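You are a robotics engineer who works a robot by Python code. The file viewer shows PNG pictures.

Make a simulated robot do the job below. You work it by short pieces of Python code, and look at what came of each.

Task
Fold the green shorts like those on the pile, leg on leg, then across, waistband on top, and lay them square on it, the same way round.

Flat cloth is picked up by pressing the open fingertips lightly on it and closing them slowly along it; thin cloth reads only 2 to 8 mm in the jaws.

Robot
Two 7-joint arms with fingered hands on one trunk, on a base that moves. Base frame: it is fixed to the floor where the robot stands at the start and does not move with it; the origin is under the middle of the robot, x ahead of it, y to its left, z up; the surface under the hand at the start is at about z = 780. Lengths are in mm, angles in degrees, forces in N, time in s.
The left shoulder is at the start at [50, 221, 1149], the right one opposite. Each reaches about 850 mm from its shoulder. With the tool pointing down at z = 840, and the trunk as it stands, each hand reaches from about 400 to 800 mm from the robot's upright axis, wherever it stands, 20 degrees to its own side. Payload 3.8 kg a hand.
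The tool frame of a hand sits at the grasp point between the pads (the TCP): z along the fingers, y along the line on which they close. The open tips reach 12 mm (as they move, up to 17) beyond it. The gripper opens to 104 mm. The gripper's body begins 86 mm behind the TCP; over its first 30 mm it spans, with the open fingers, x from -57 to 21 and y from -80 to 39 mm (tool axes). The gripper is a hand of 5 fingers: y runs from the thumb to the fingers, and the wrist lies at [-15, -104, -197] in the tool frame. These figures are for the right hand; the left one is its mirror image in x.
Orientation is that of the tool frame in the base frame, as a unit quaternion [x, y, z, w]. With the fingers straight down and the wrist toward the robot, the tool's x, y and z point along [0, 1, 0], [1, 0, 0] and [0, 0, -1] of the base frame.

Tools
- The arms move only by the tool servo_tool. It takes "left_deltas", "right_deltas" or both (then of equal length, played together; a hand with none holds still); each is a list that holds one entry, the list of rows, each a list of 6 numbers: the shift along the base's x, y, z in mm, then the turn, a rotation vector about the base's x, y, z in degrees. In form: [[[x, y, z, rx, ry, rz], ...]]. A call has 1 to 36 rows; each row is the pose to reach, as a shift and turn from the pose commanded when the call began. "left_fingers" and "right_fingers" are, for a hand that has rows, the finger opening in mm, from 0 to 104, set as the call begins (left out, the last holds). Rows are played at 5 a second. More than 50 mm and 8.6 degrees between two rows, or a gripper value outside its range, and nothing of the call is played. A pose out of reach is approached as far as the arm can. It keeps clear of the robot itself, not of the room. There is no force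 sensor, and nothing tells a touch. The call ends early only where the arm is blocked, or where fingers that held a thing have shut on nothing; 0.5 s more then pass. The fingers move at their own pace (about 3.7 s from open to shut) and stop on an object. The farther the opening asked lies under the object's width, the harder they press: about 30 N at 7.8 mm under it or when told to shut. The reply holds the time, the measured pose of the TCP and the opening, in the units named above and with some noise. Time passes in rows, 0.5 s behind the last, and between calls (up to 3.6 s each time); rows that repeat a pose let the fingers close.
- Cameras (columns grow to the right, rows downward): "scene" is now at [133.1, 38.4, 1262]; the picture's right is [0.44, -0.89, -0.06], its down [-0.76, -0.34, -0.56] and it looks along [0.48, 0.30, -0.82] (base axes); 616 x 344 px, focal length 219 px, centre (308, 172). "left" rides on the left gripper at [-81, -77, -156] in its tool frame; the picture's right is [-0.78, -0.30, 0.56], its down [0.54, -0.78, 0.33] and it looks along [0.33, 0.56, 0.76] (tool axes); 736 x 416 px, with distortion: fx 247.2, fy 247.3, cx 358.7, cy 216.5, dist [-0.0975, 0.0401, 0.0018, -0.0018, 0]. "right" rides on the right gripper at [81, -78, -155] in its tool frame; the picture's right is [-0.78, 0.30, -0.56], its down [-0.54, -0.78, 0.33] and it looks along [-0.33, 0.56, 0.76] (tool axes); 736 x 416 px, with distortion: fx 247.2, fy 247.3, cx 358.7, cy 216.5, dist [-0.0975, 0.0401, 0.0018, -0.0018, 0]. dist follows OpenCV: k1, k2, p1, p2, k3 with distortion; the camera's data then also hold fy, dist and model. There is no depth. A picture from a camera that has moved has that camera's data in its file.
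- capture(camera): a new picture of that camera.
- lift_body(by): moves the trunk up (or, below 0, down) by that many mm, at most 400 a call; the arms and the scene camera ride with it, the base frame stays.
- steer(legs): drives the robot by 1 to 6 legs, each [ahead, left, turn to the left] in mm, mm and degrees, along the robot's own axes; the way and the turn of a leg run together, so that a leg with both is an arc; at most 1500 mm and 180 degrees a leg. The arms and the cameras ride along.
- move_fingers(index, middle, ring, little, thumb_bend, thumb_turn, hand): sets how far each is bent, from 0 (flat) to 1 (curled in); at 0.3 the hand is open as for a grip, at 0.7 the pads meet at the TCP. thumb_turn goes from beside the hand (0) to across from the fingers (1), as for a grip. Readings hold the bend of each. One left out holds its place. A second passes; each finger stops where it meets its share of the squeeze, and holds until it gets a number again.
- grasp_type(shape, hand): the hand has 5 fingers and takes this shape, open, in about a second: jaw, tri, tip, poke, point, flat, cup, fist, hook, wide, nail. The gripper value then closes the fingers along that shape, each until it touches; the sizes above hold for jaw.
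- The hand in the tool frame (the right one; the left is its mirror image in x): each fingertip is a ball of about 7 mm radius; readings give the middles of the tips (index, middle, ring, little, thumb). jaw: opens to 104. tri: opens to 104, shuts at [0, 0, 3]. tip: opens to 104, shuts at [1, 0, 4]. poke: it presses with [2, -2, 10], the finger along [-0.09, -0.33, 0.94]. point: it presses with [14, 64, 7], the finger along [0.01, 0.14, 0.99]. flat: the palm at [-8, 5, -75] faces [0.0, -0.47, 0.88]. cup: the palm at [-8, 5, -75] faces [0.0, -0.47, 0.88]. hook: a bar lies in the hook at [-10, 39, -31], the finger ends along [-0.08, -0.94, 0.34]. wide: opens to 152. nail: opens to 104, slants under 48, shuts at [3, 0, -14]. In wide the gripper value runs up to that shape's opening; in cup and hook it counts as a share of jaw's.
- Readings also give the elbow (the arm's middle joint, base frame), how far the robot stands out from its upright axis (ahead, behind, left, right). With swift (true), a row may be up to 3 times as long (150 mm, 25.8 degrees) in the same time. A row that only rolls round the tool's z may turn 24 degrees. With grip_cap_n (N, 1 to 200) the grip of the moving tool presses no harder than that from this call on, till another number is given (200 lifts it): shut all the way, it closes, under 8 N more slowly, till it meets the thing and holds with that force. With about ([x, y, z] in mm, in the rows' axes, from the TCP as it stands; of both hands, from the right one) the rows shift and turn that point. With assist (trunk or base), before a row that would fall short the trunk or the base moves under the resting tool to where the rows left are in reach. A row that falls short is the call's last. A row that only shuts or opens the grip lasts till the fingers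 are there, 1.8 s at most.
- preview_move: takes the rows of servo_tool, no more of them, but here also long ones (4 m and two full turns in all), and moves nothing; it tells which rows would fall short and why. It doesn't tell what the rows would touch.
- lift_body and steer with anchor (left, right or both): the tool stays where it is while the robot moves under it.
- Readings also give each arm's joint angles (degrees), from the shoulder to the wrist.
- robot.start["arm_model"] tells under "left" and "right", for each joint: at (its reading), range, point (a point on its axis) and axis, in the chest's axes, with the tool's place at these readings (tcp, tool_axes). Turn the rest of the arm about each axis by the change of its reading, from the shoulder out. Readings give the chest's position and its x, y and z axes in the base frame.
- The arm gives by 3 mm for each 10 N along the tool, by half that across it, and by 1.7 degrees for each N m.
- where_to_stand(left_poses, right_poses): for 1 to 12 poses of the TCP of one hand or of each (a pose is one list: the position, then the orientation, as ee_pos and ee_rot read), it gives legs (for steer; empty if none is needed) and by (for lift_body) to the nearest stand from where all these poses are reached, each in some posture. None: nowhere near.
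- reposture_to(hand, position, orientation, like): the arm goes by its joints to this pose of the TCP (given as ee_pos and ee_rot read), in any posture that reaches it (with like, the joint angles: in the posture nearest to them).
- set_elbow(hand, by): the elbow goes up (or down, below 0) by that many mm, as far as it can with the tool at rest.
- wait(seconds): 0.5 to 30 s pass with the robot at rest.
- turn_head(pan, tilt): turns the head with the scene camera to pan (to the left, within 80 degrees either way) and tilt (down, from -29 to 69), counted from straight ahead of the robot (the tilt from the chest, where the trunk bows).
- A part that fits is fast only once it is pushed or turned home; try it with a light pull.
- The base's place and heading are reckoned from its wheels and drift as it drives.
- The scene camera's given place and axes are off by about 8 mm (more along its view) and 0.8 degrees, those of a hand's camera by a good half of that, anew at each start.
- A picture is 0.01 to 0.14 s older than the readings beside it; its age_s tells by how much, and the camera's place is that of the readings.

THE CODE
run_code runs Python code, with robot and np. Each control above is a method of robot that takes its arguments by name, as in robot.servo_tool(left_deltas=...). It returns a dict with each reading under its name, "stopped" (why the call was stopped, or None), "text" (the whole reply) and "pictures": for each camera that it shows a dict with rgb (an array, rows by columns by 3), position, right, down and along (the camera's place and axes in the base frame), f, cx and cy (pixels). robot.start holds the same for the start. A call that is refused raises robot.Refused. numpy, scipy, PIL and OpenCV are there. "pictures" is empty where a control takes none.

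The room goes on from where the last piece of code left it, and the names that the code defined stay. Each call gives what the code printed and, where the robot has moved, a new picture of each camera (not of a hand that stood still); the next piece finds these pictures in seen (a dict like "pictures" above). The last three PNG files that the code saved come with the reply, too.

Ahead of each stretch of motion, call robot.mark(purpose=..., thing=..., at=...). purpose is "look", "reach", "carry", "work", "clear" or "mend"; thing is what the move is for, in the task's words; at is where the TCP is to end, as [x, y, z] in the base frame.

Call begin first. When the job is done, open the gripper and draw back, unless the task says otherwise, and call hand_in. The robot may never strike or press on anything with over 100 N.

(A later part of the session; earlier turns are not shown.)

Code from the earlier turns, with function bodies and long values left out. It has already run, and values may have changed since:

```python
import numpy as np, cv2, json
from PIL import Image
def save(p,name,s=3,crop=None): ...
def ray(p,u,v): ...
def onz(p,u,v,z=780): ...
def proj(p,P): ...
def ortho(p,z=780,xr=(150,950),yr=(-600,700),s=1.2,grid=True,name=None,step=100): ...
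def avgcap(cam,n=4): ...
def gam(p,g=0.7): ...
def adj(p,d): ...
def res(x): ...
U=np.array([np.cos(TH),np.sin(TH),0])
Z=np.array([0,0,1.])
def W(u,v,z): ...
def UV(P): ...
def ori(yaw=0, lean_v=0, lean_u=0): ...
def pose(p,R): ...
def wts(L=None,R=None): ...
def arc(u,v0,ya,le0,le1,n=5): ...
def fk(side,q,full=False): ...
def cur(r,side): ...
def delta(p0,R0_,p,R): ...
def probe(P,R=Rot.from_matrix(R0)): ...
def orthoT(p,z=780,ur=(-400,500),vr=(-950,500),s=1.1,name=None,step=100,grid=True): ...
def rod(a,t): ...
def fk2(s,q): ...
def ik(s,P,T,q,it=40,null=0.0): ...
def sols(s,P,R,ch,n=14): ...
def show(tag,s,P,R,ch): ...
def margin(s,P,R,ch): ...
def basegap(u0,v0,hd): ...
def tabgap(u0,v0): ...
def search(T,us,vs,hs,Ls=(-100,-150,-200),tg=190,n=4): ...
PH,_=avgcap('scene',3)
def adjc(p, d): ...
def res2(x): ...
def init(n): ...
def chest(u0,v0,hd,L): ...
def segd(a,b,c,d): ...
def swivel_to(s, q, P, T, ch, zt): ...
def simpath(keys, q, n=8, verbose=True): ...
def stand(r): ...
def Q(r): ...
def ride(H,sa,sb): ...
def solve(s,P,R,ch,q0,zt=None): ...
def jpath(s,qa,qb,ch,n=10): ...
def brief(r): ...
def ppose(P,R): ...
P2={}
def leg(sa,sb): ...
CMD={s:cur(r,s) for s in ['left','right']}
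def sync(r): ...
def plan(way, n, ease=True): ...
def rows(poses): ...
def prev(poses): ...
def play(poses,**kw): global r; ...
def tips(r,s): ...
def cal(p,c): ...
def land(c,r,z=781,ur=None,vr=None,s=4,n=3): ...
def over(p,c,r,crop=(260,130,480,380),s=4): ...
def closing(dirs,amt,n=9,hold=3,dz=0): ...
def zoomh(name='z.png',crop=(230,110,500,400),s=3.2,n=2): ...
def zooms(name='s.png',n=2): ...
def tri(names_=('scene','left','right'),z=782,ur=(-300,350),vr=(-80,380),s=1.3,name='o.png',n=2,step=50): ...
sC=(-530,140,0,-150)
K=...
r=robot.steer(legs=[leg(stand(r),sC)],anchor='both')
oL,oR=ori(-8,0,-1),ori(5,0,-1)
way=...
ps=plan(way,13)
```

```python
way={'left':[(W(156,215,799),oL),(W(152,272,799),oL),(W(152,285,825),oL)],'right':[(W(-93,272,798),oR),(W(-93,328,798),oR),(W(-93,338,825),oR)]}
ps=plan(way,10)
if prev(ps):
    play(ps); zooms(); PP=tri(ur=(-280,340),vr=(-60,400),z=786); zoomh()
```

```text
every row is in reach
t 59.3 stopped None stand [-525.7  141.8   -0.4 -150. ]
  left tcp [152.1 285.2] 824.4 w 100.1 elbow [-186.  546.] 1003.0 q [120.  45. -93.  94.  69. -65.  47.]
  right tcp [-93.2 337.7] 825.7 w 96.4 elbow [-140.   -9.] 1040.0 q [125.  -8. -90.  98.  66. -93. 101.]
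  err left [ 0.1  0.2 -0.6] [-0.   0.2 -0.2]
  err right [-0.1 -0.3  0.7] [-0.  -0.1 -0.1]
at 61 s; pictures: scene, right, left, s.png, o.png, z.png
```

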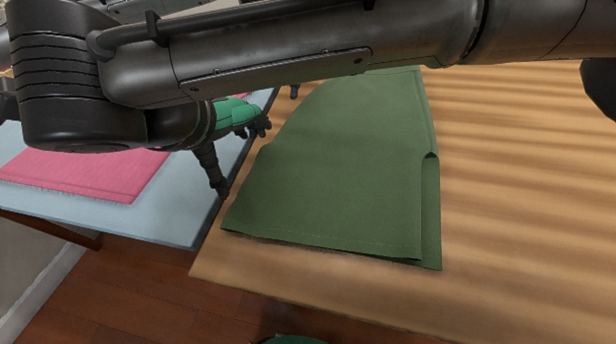

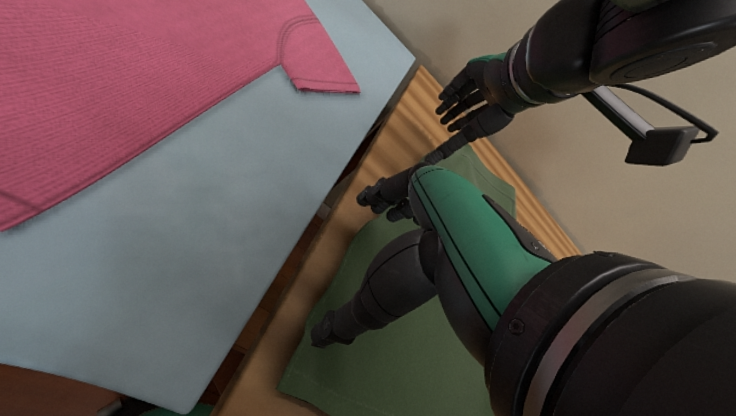

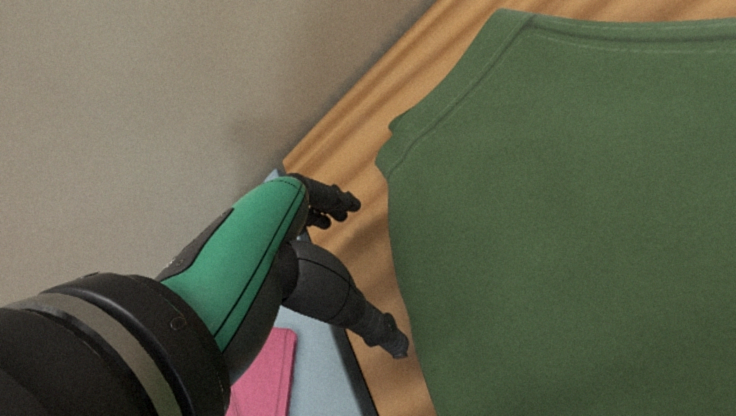

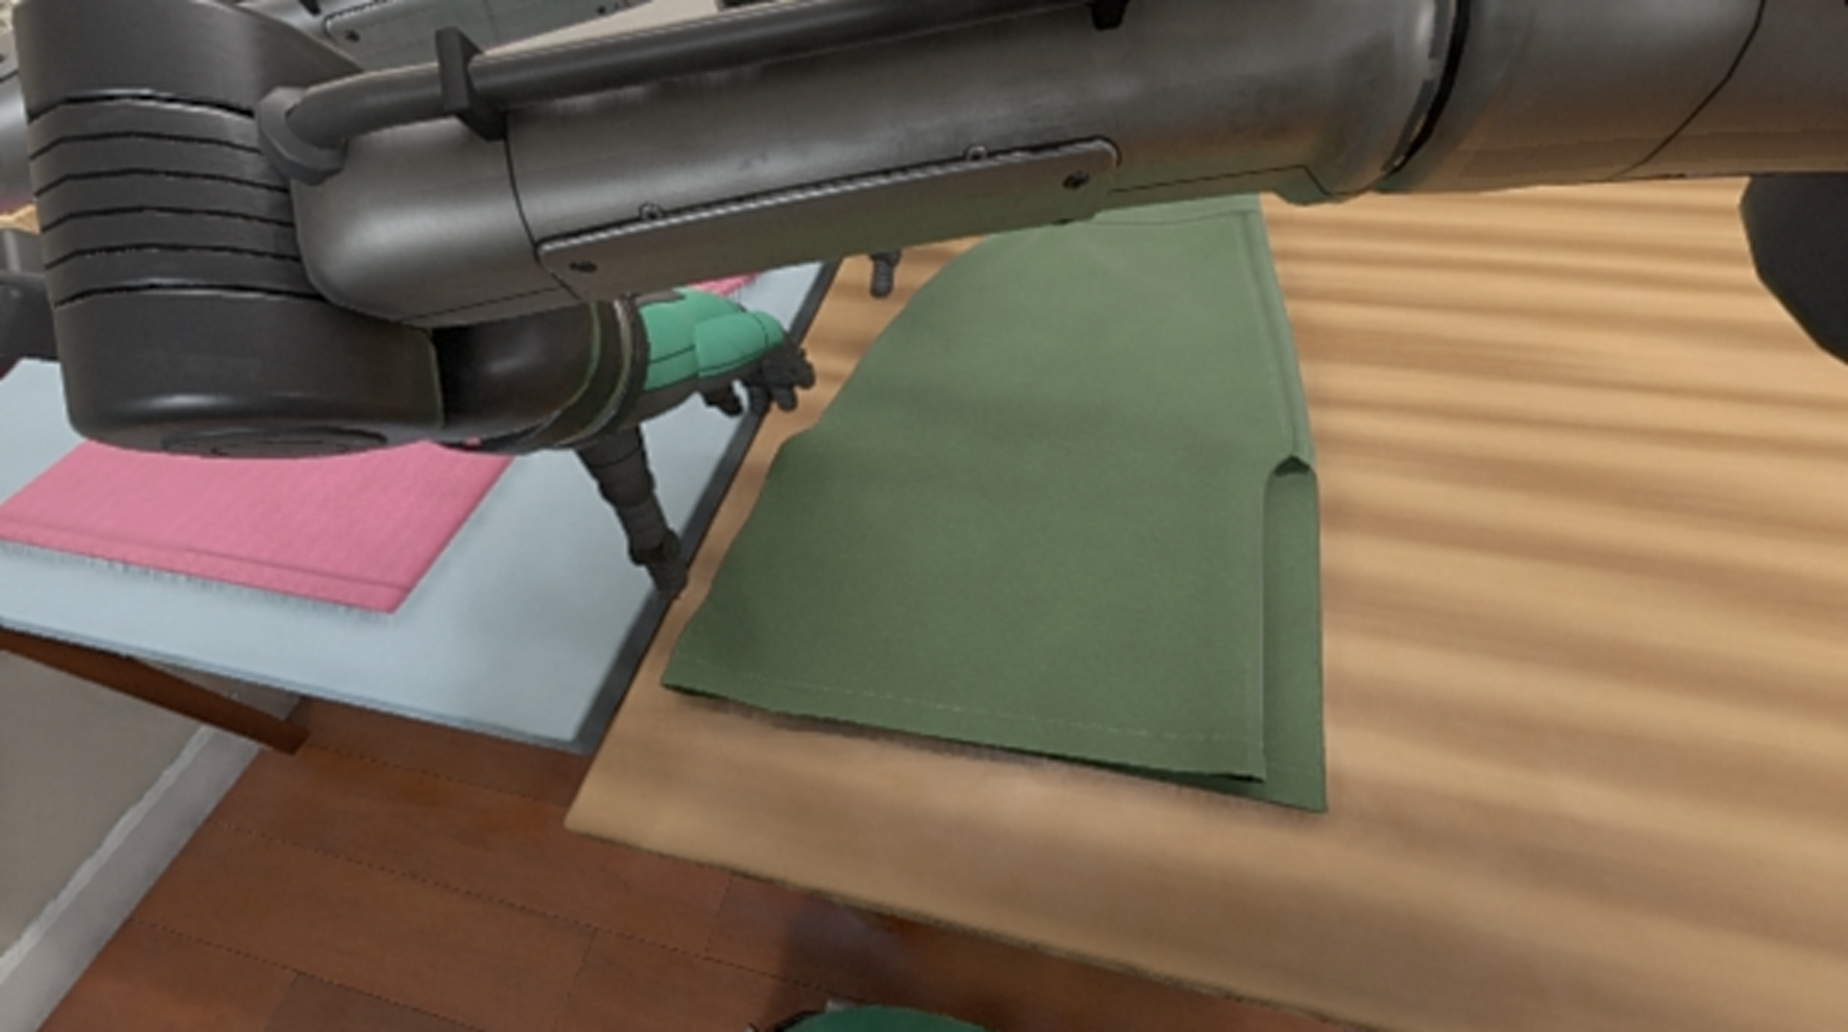

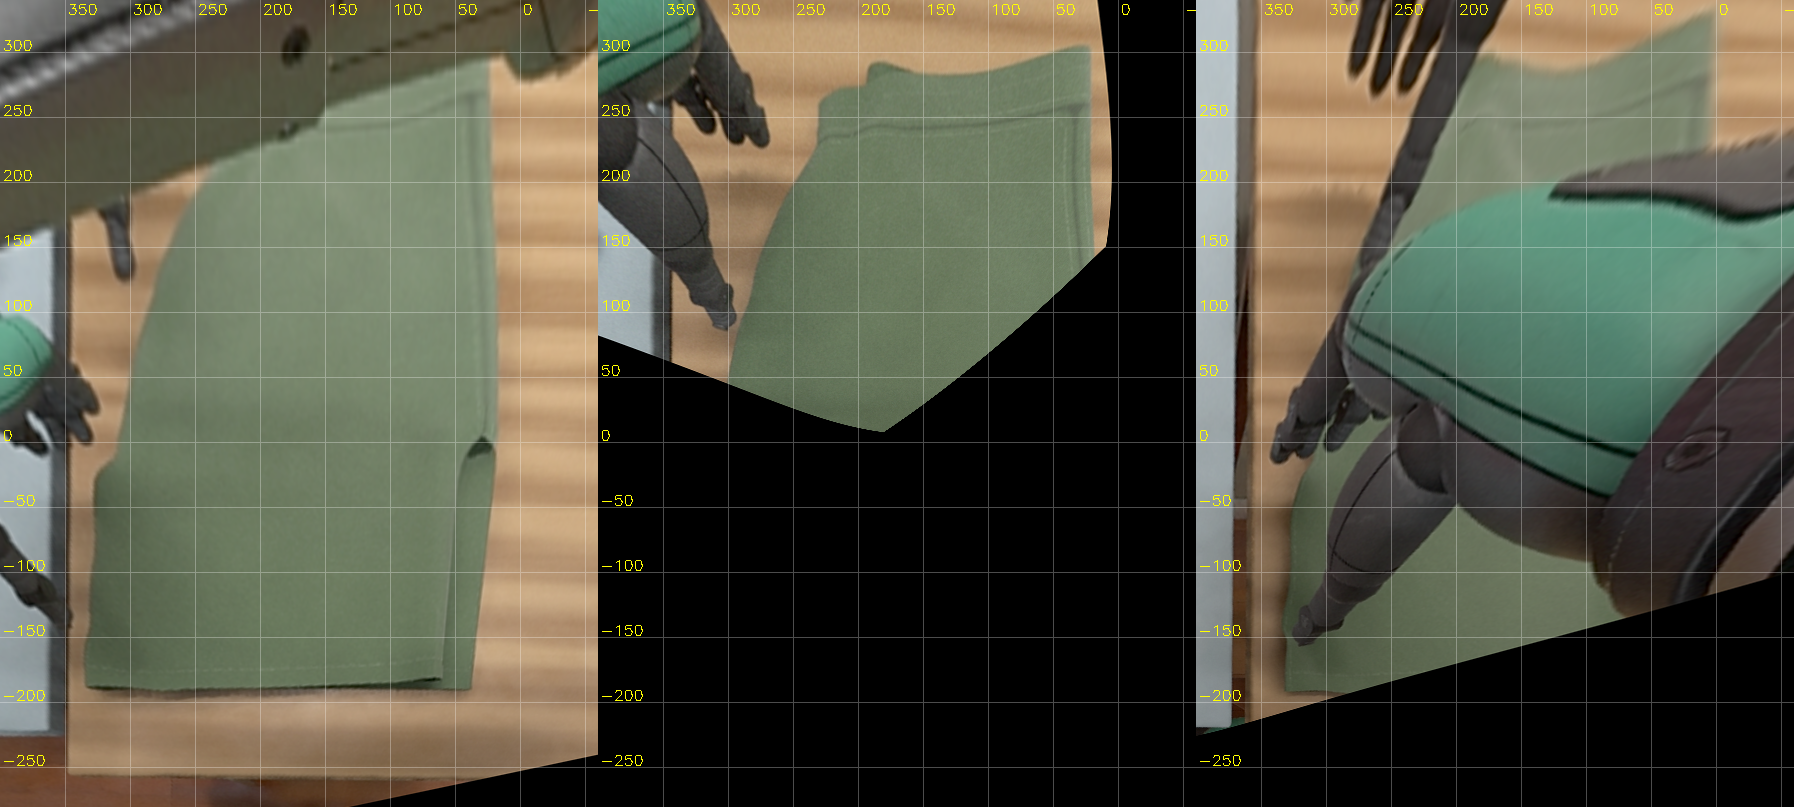

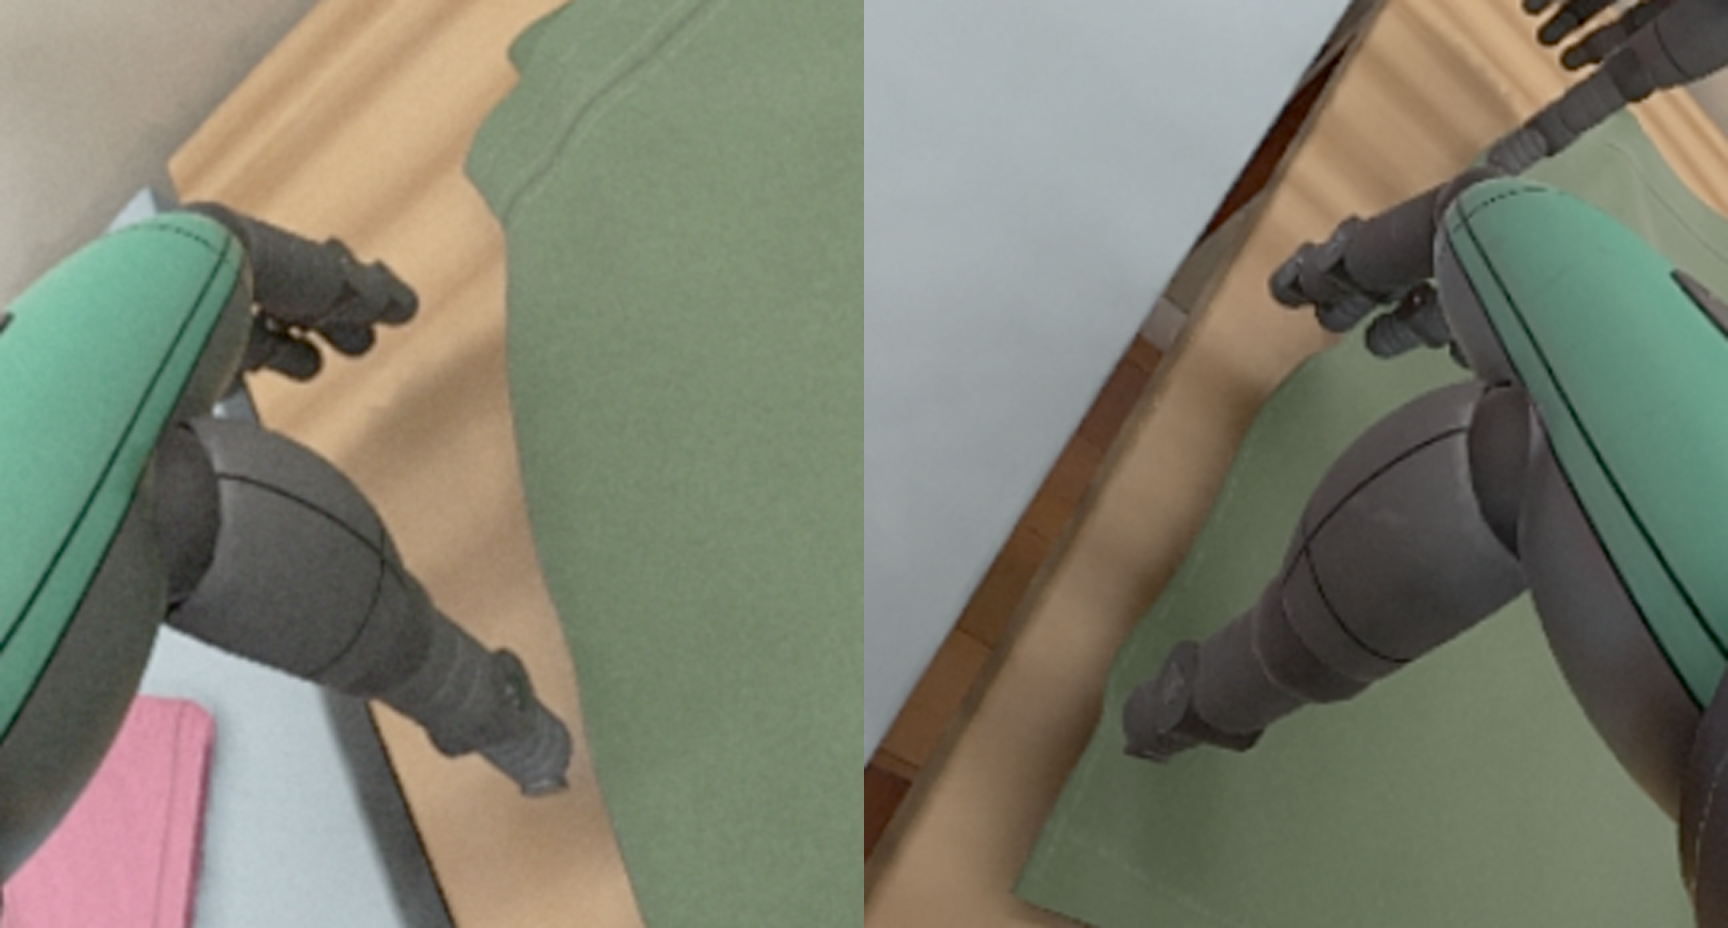

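```python
a=orthoT(cal(gam(P2['right'],0.6),'right'),z=0,ur=(-2000,200),vr=(-1300,1700),s=0.3,step=200)
b=orthoT(cal(gam(PH,0.6),'scene'),z=0,ur=(-2000,200),vr=(-2600,400),s=0.3,step=200)
Image.fromarray(np.hstack([a,b])).save('a.png')
sC=stand(r); sD=(sC[0]-200,sC[1],sC[2],-150)
def two(u,z,lu=0,vl=172,vr_=48,toe=25,out=7): return {'left':(W(u,vl,z),ori(-toe,out,lu)),'right':(W(u,vr_,z),ori(toe,-out,lu))}
K=[('a',sC,dict(CMD)),('mid',sC,{'left':(W(230,230,860),ori(-20,5)),'right':(W(0,120,880),ori(20,-5))}),('hover',sC,two(270,830)),('down',sC,two(248,791)),('up',sC,two(108,965,-5)),('ride',sD,two(-92,965,-5)),('lay',sD,two(-220,815,-15))]
simpath(K,Q(r))
way={'left':[K[1][2]['left'],K[2][2]['left']],'right':[K[1][2]['right'],K[2][2]['right']]}
ps=plan(way,18); prev(ps)
```

```text
a arm gap 137
    left err 0 [120.  45. -93.  95.  69. -65.  48.] elbow [-185.  548.] 1003 min 1003
    right err 0 [125.  -9. -91.  98.  66. -93. 102.] elbow [-136.   -9.] 1040 min 1040
mid arm gap 148
    left err 0 [118.  28. -87.  65.  84. -60.  21.] elbow [-139.  471.] 1005 min 1004
    right err 0 [123.  43. -84. 120.  73. -74.  63.] elbow [-185. -259.] 1023 min 1023
hover arm gap 141
    left err 0 [114.  11. -84.  40.  89. -56.   6.] elbow [-118.  387.] 987 min 987
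    right err 0 [112.  18. -81.  43.  90. -57.   1.] elbow [-126. -144.] 982 min 982
down arm gap 141
    left err 0 [111.  18. -87.  54.  85. -52.  14.] elbow [-123.  423.] 970 min 970
    right err 0 [109.  25. -84.  57.  87. -53.   8.] elbow [-136. -178.] 964 min 964
up arm gap 141
    left err 0 [129.  38. -83.  96.  82. -67.  39.] elbow [-172.  515.] 1049 min 981
    right err 0 [126.  45. -80.  98.  85. -68.  32.] elbow [-197. -270.] 1034 min 974
ride arm gap 141
    left err 0 [129.  38. -83.  96.  82. -67.  39.] elbow [-372.  515.] 1049 min 1049
    right err 0 [126.  45. -80.  98.  85. -68.  32.] elbow [-397. -270.] 1034 min 1034
lay arm gap 141
    left err 0 [117.  53. -95. 138.  42. -64.  73.] elbow [-411.  577.] 989 min 989
    right err 2 [112.  67. -90. 141.  46. -57.  61.] elbow [-474. -339.] 974 min 974
every row is in reach
at 63 s; pictures: scene, a.png
```

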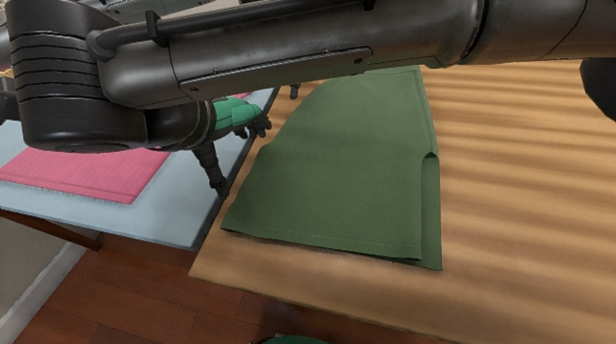

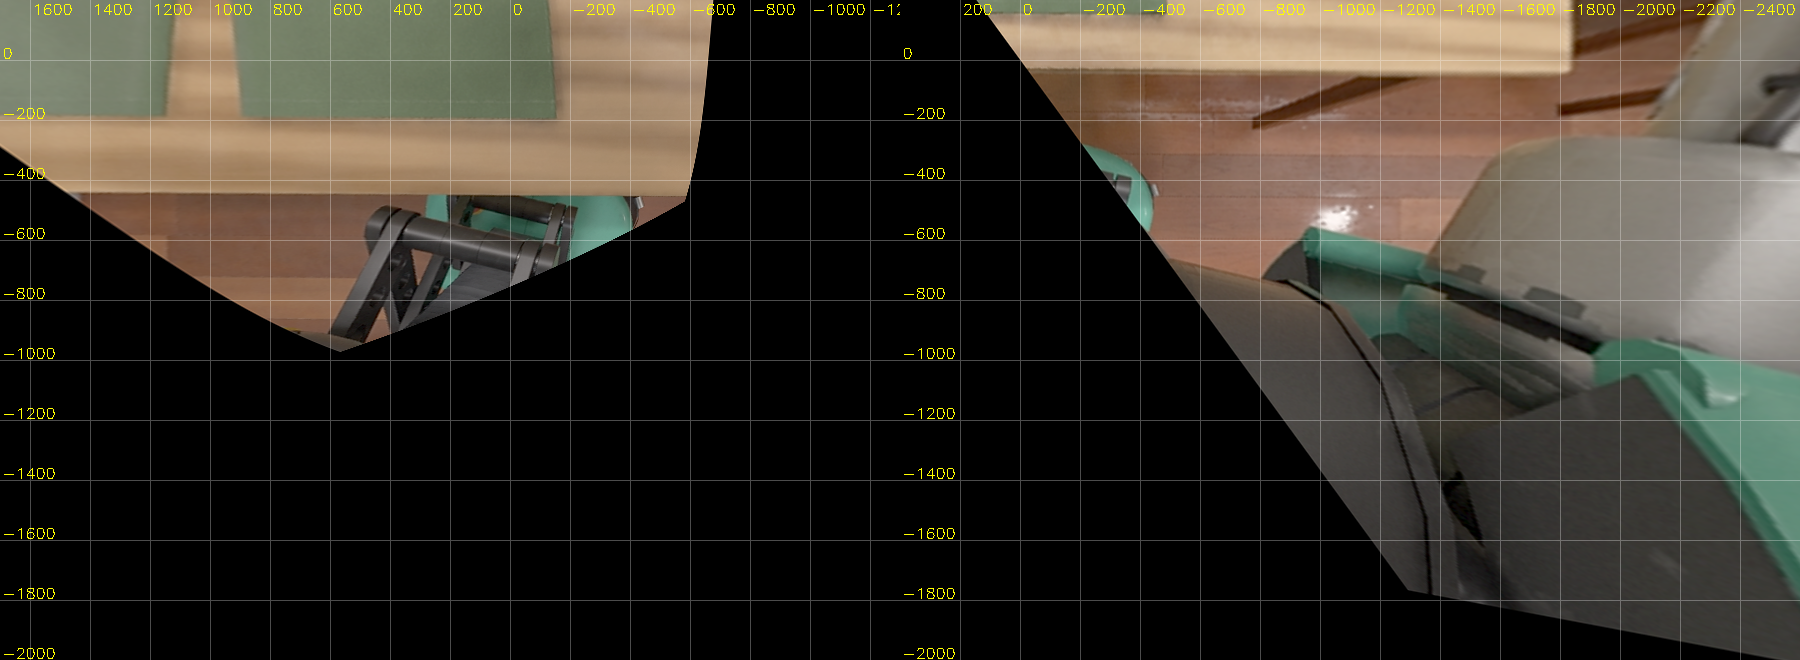

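```python
sU=(sC[0],sC[1],sC[2],-20)
K=[('a',sC,dict(CMD)),('mid',sC,{'left':(W(230,230,860),ori(-20,5)),'right':(W(0,120,880),ori(20,-5))}),('hover',sC,two(270,830)),('down',sC,two(248,791)),('up',sC,two(150,850)),('trunk',sU,two(150,980)),('top',sU,two(0,1000)),('lay',sU,two(-220,812,0))]
simpath(K,Q(r))
robot.mark(purpose='reach',thing='waistband of the green shorts',at=W(268,110,791).tolist())
play(ps,left_fingers=50,right_fingers=50)
def land2(z=786,s=3.2,half=130):
    ims=[]
    for c in ['left','right']:
        p,_=avgcap(c,3); q=cal(gam(p,0.7),c)
        A=np.vstack([tips(r,'left'),tips(r,'right')]); cu,cv=A[[0,4,5,9],:2].mean(0); ur=(int(cu-half),int(cu+half)); vr=(int(cv-half),int(cv+half))
        im=orthoT(q,z=z,ur=ur,vr=vr,s=s,step=50)
        for t in A: cv2.circle(im,(int((vr[1]-t[1])*s),int((ur[1]-t[0])*s)),int(7*s),(255,0,0),1)
        ims.append(im)
    Image.fromarray(np.hstack(ims)).save('a.png')
land2(); zooms()
for s in CMD: print(tips(r,s))
```

```text
a arm gap 137
    left err 0 [120.  45. -93.  95.  69. -65.  48.] elbow [-185.  548.] 1003 min 1003
    right err 0 [125.  -9. -91.  98.  66. -93. 102.] elbow [-136.   -9.] 1040 min 1040
mid arm gap 148
    left err 0 [118.  28. -87.  65.  84. -60.  21.] elbow [-139.  471.] 1005 min 1004
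    right err 0 [123.  43. -84. 120.  73. -74.  63.] elbow [-185. -259.] 1023 min 1023
hover arm gap 141
    left err 0 [114.  11. -84.  40.  89. -56.   6.] elbow [-118.  387.] 987 min 987
    right err 0 [112.  18. -81.  43.  90. -57.   1.] elbow [-126. -144.] 982 min 982
down arm gap 141
    left err 0 [111.  18. -87.  54.  85. -52.  14.] elbow [-123.  423.] 970 min 970
    right err 0 [109.  25. -84.  57.  87. -53.   8.] elbow [-136. -178.] 964 min 964
up arm gap 141
    left err 0 [118.  34. -88.  88.  79. -58.  35.] elbow [-153.  501.] 1003 min 975
    right err 0 [115.  42. -85.  90.  81. -59.  28.] elbow [-177. -255.] 992 min 968
trunk arm gap 141
    left err 0 [105.  27. -92.  72.  84. -53.  26.] elbow [-190.  465.] 1152 min 1022
    right err 0 [104.  34. -89.  74.  86. -54.  18.] elbow [-209. -219.] 1143 min 1011
top arm gap 141
    left err 0 [112.  45. -93. 112.  75. -60.  52.] elbow [-239.  546.] 1173 min 1156
    right err 0 [109.  54. -90. 115.  78. -59.  42.] elbow [-277. -302.] 1157 min 1146
lay arm gap 141
    left err 33 [  99.   43. -119.  141.   28.  -64.   94.] elbow [-230.  539.] 1107 min 1107
    right err 49 [ 119.   54. -142.  141.   30.  -40.   88.] elbow [-286. -307.] 1166 min 1121
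t 67.0 stopped None stand [-525.7  141.8   -0.4 -150. ]
  left tcp [269.3 171.8] 830.2 w 49.9 elbow [-121.  379.] 983.9 q [113.   9. -81.  37.  88. -57.   4.]
  right tcp [269.7  48.1] 830.1 w 49.9 elbow [-130. -136.] 979.9 q [112.  16. -79.  41.  89. -58.  -1.]
  err left [-0.6 -0.4  0.2] [ 0.1  0.1 -0.1]
  err right [-0.3  0.   0.1] [-0.1 -0.1  0.2]
[[296.1 152.5 828.8]
 [303.  168.1 827.3]
 [310.6 183.  829.3]
 [319.9 196.6 839. ]
 [239.4 185.2 825.9]]
[[295.9  66.8 828.9]
 [303.1  51.7 826. ]
 [311.3  37.6 828.1]
 [319.6  22.4 838.7]
 [239.5  34.9 825.8]]
at 67 s; pictures: scene, right, left, a.png, s.png
```

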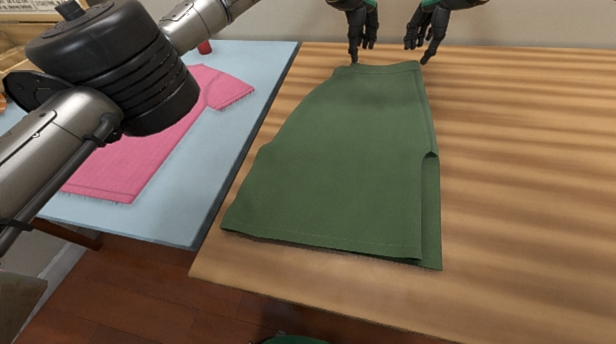

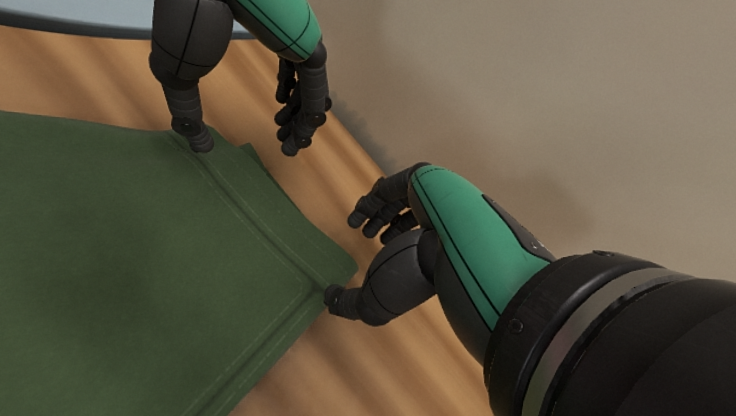

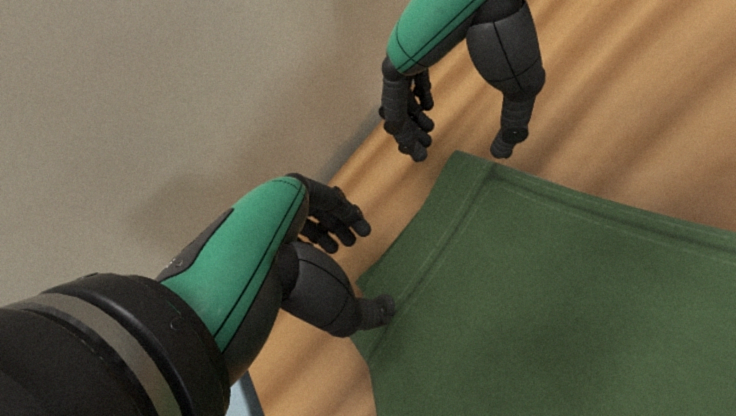

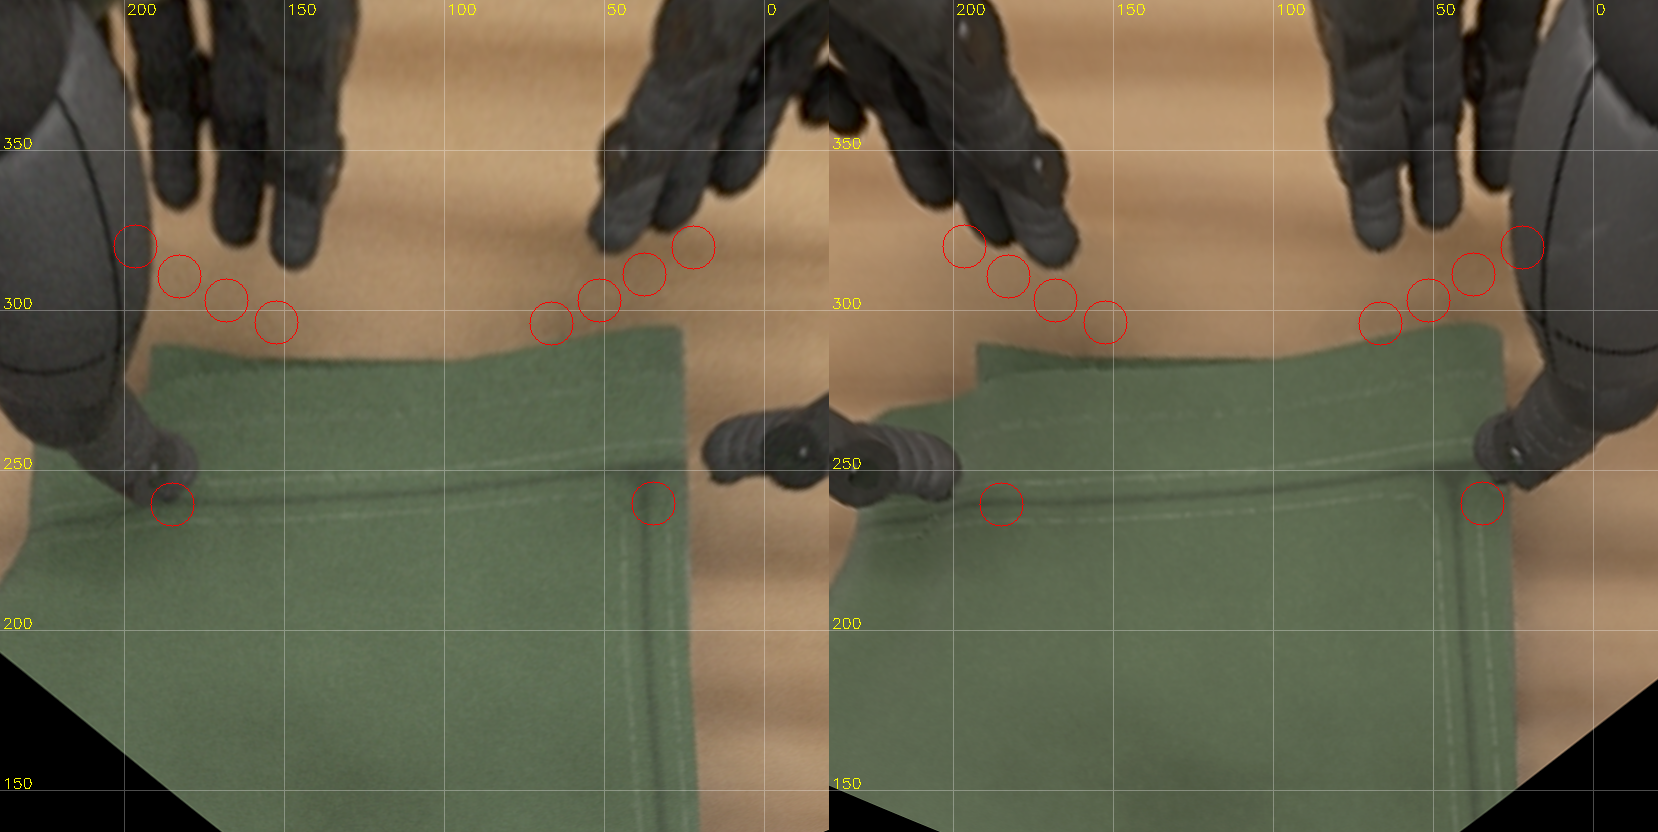

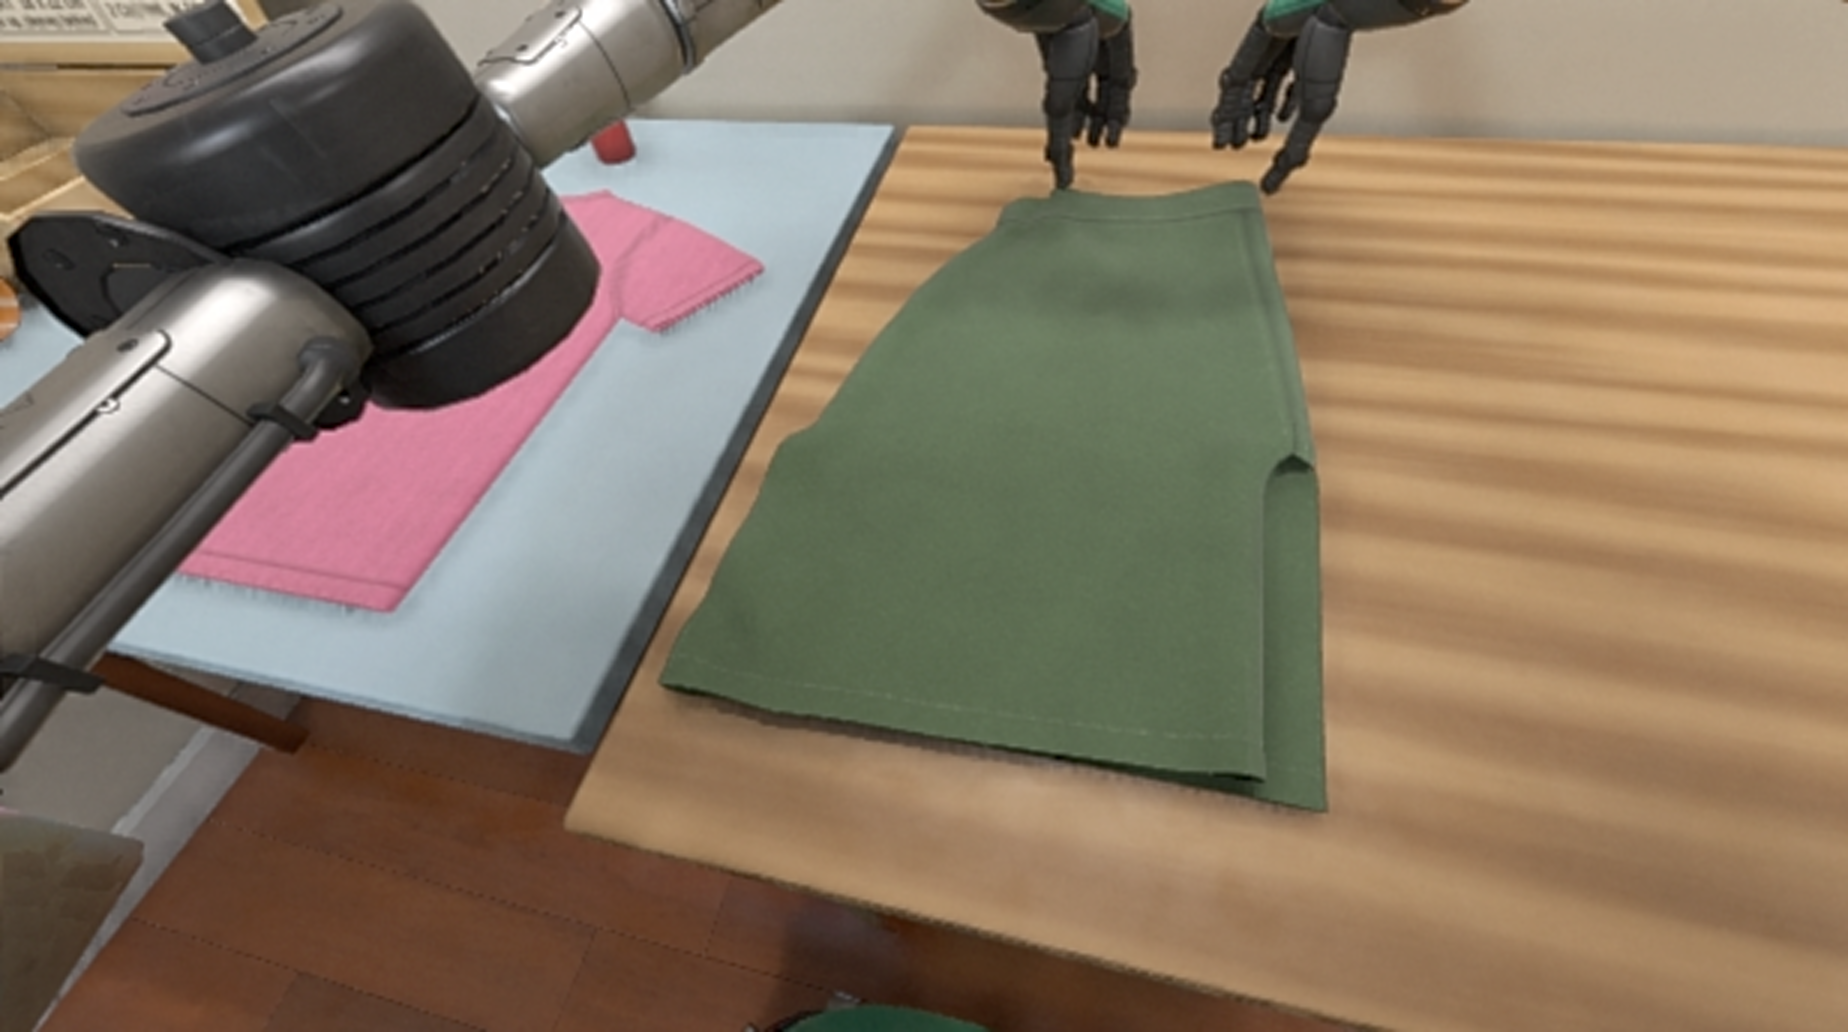

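```python
T_=two(270,790.5,vl=171,vr_=52)
ps=plan({s:[T_[s]] for s in T_},6)
if prev(ps):
    play(ps)
    play(closing({'left':-1,'right':-1},21),left_fingers=0,right_fingers=0)
    for s in CMD: print(s,r[s+'_fingertips'])
    zoomh(crop=(200,90,500,400),s=2.9); zooms()
```

```text
every row is in reach
t 68.7 stopped None stand [-525.7  141.8   -0.4 -150. ]
  left tcp [268.6 171.9] 794.8 w 49.0 elbow [-120.  381.] 969.1 q [111.  10. -84.  38.  89. -53.   4.]
  right tcp [268.8  52.5] 797.2 w 49.6 elbow [-129. -135.] 963.1 q [109.  16. -79.  41.  88. -55.  -1.]
  err left [-1.6  0.6  4.3] [ 0.1  0.1 -0.1]
  err right [-1.3  0.2  6.7] [ 0.  -0.1  0.1]
t 71.6 stopped None stand [-525.7  141.8   -0.4 -150. ]
  left tcp [250.3 177.9] 794.9 w 0.0 elbow [-126.  418.] 969.0 q [110.  17. -85.  51.  86. -52.  11.]
  right tcp [250.7  45.4] 794.7 w 0.0 elbow [-139. -170.] 963.1 q [109.  23. -82.  53.  87. -53.   5.]
  err left [-0.2 -2.   4.4] [-0.1 -0.2 -0.3]
  err right [-0.8  2.1  4.2] [ 0.3 -0.4  0.1]
left [[-7.4, 4.5, 5.7], [9.3, 5.0, 5.2], [28.1, 0.0, -0.1], [42.5, 1.3, -12.1], [-1.1, -8.5, 2.5]]
right [[7.2, 4.6, 5.9], [-10.4, 6.4, 2.6], [-27.3, 0.2, 1.1], [-43.1, 2.2, -11.9], [-0.7, -3.8, 0.5]]
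at 72 s; pictures: scene, right, left, z.png, s.png
```

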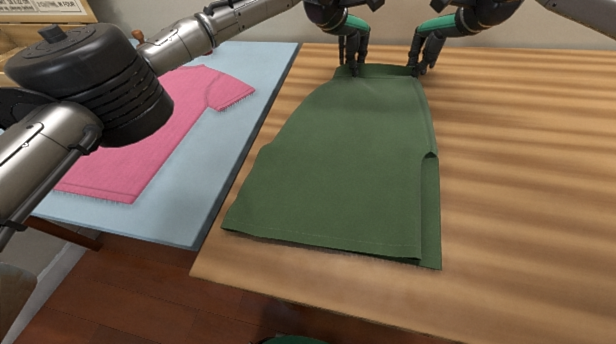

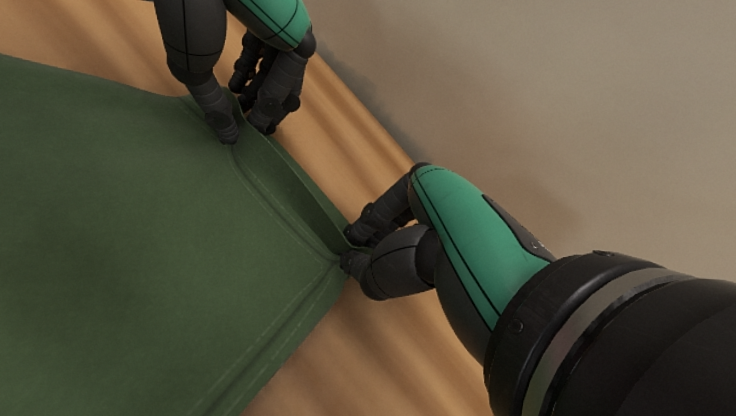

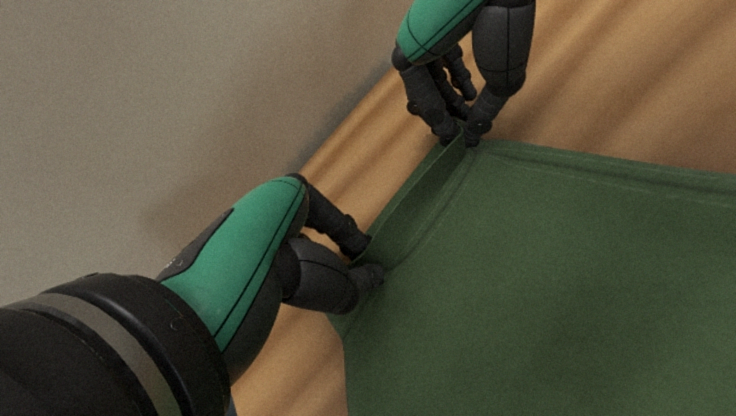

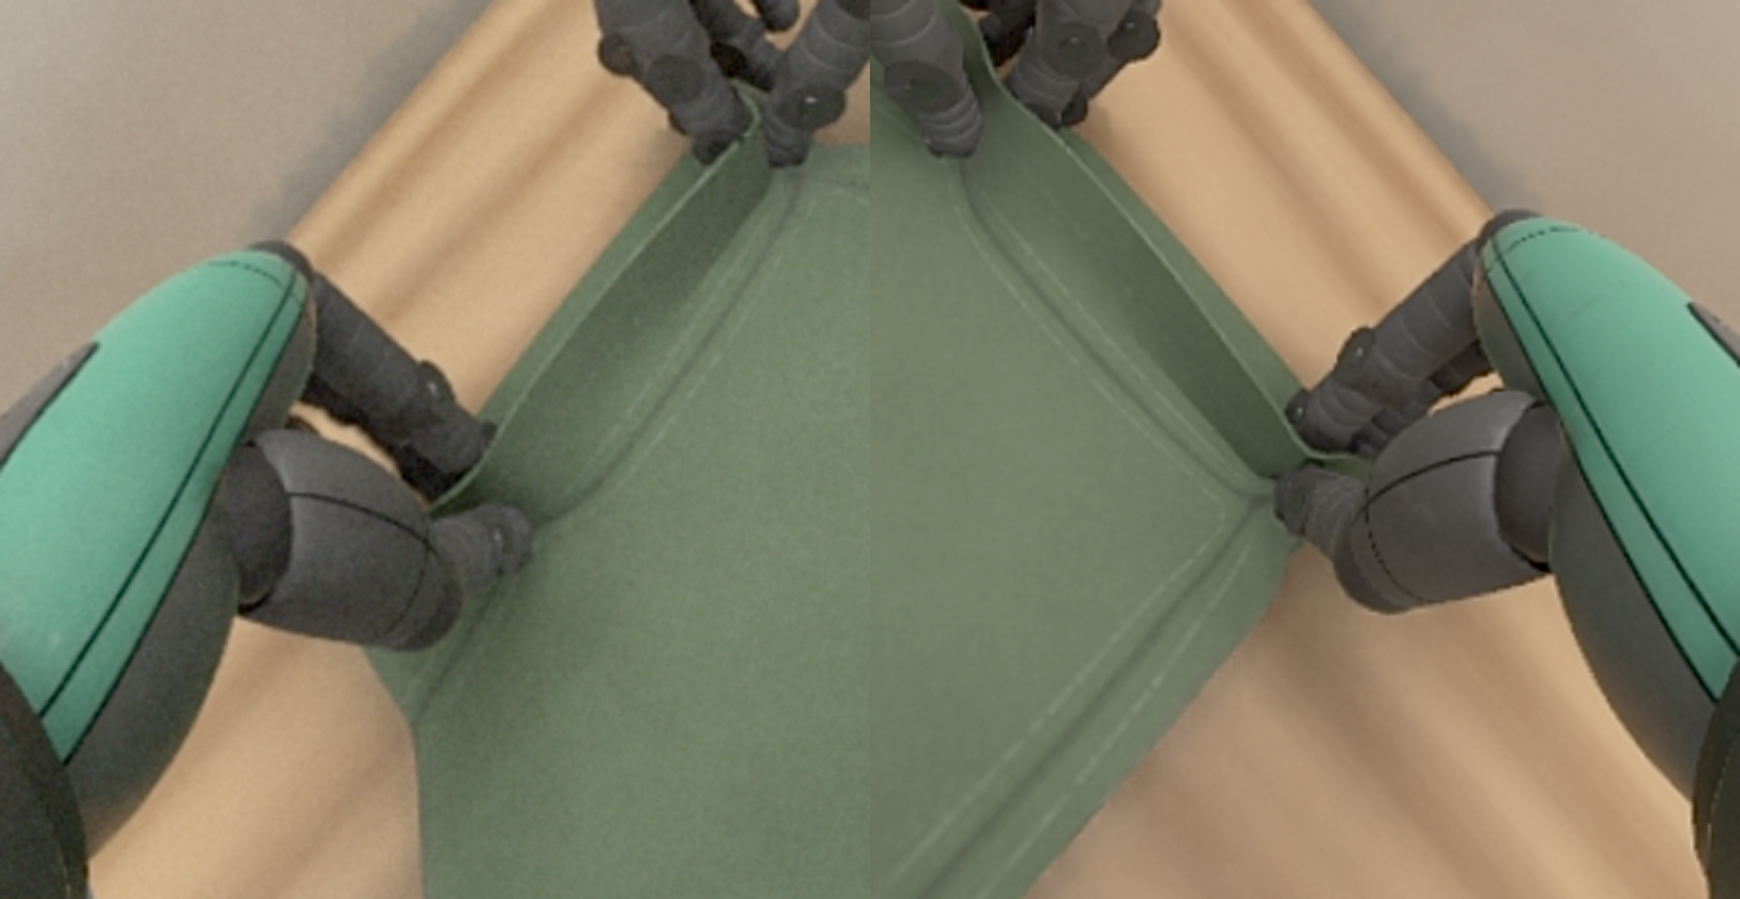

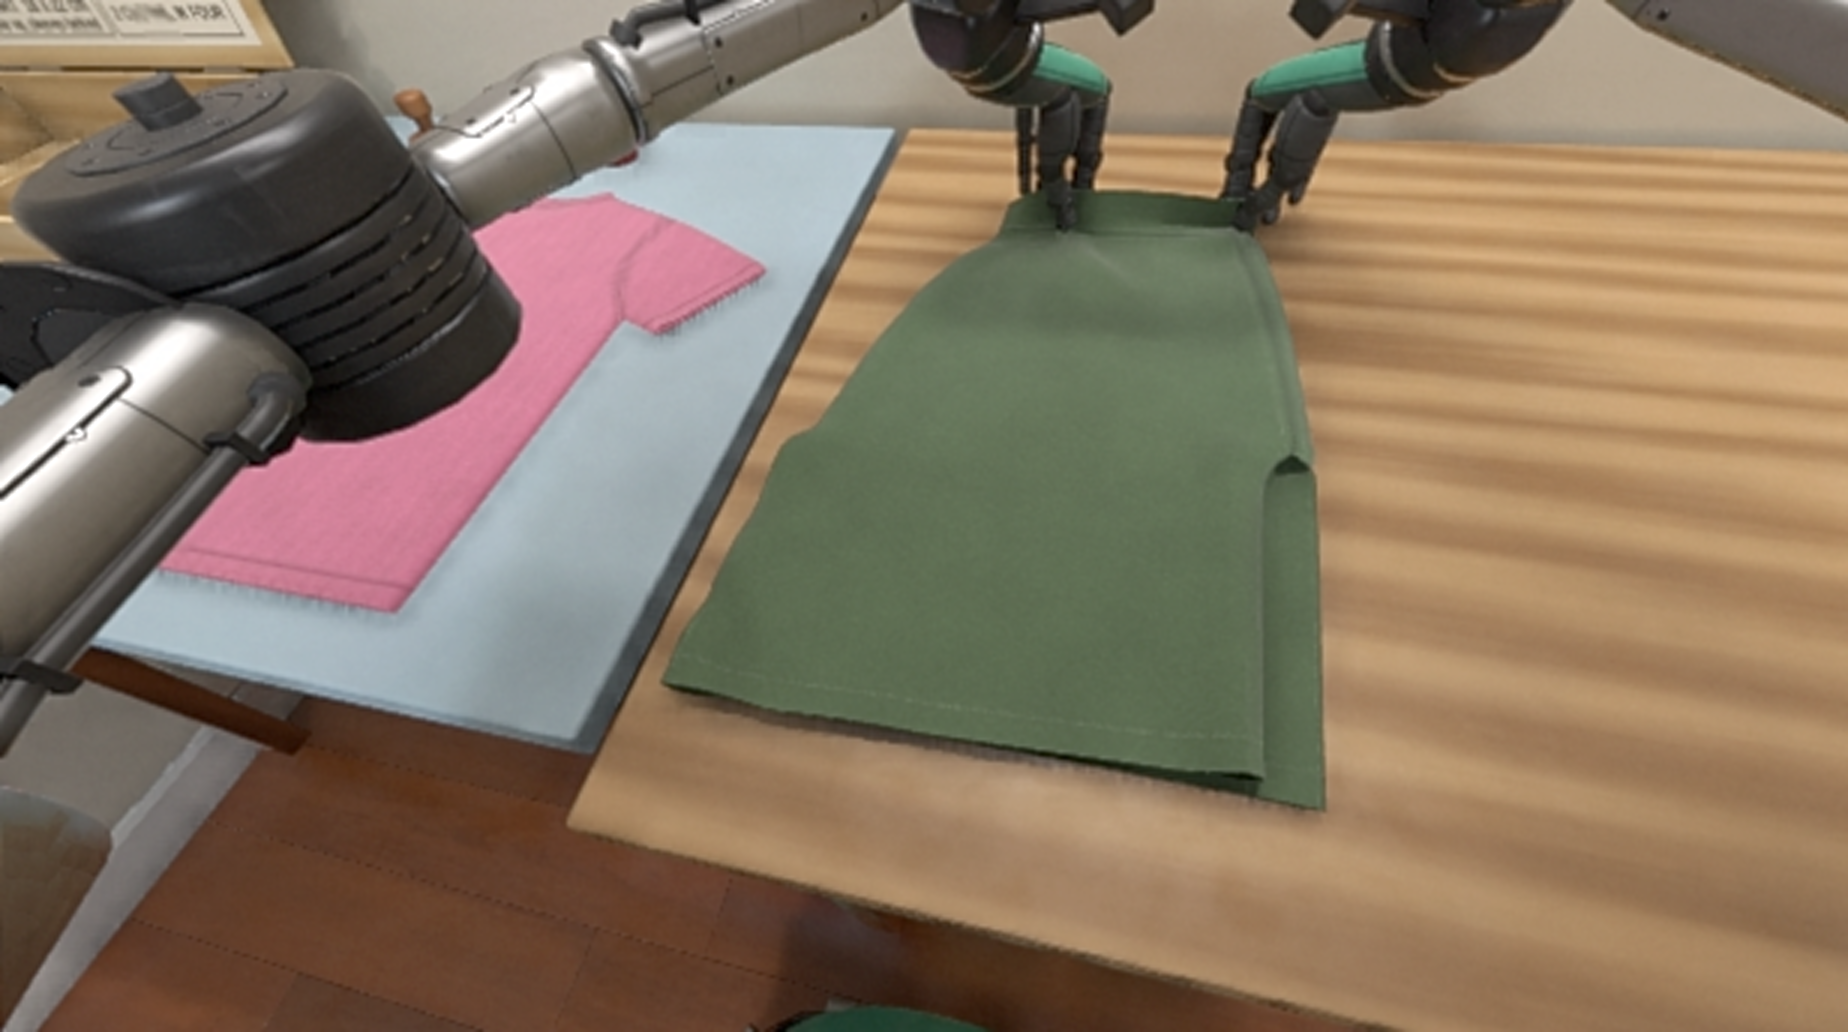

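```python
robot.mark(purpose='work',thing='green shorts: fold across, waistband on top',at=W(-220,110,812).tolist())
ps=plan({s:[(CMD[s][0]+35*Z-10*U,CMD[s][1])] for s in CMD},5)
play(ps); zoomh(crop=(200,90,500,400),s=2.9); zooms()
```

```text
t 73.4 stopped None stand [-525.7  141.8   -0.4 -150. ]
  left tcp [240.4 178.4] 824.9 w 0.0 elbow [-129.  429.] 982.0 q [113.  19. -84.  55.  85. -56.  14.]
  right tcp [240.7  44.6] 825.4 w 0.0 elbow [-142. -180.] 975.1 q [111.  25. -81.  57.  86. -57.   8.]
  err left [-0.2 -1.5 -0.6] [ 0.1  0.1 -0.3]
  err right [-0.6  1.3 -0.1] [-0.1 -0.1  0.2]
at 73 s; pictures: scene, right, left, z.png, s.png
```

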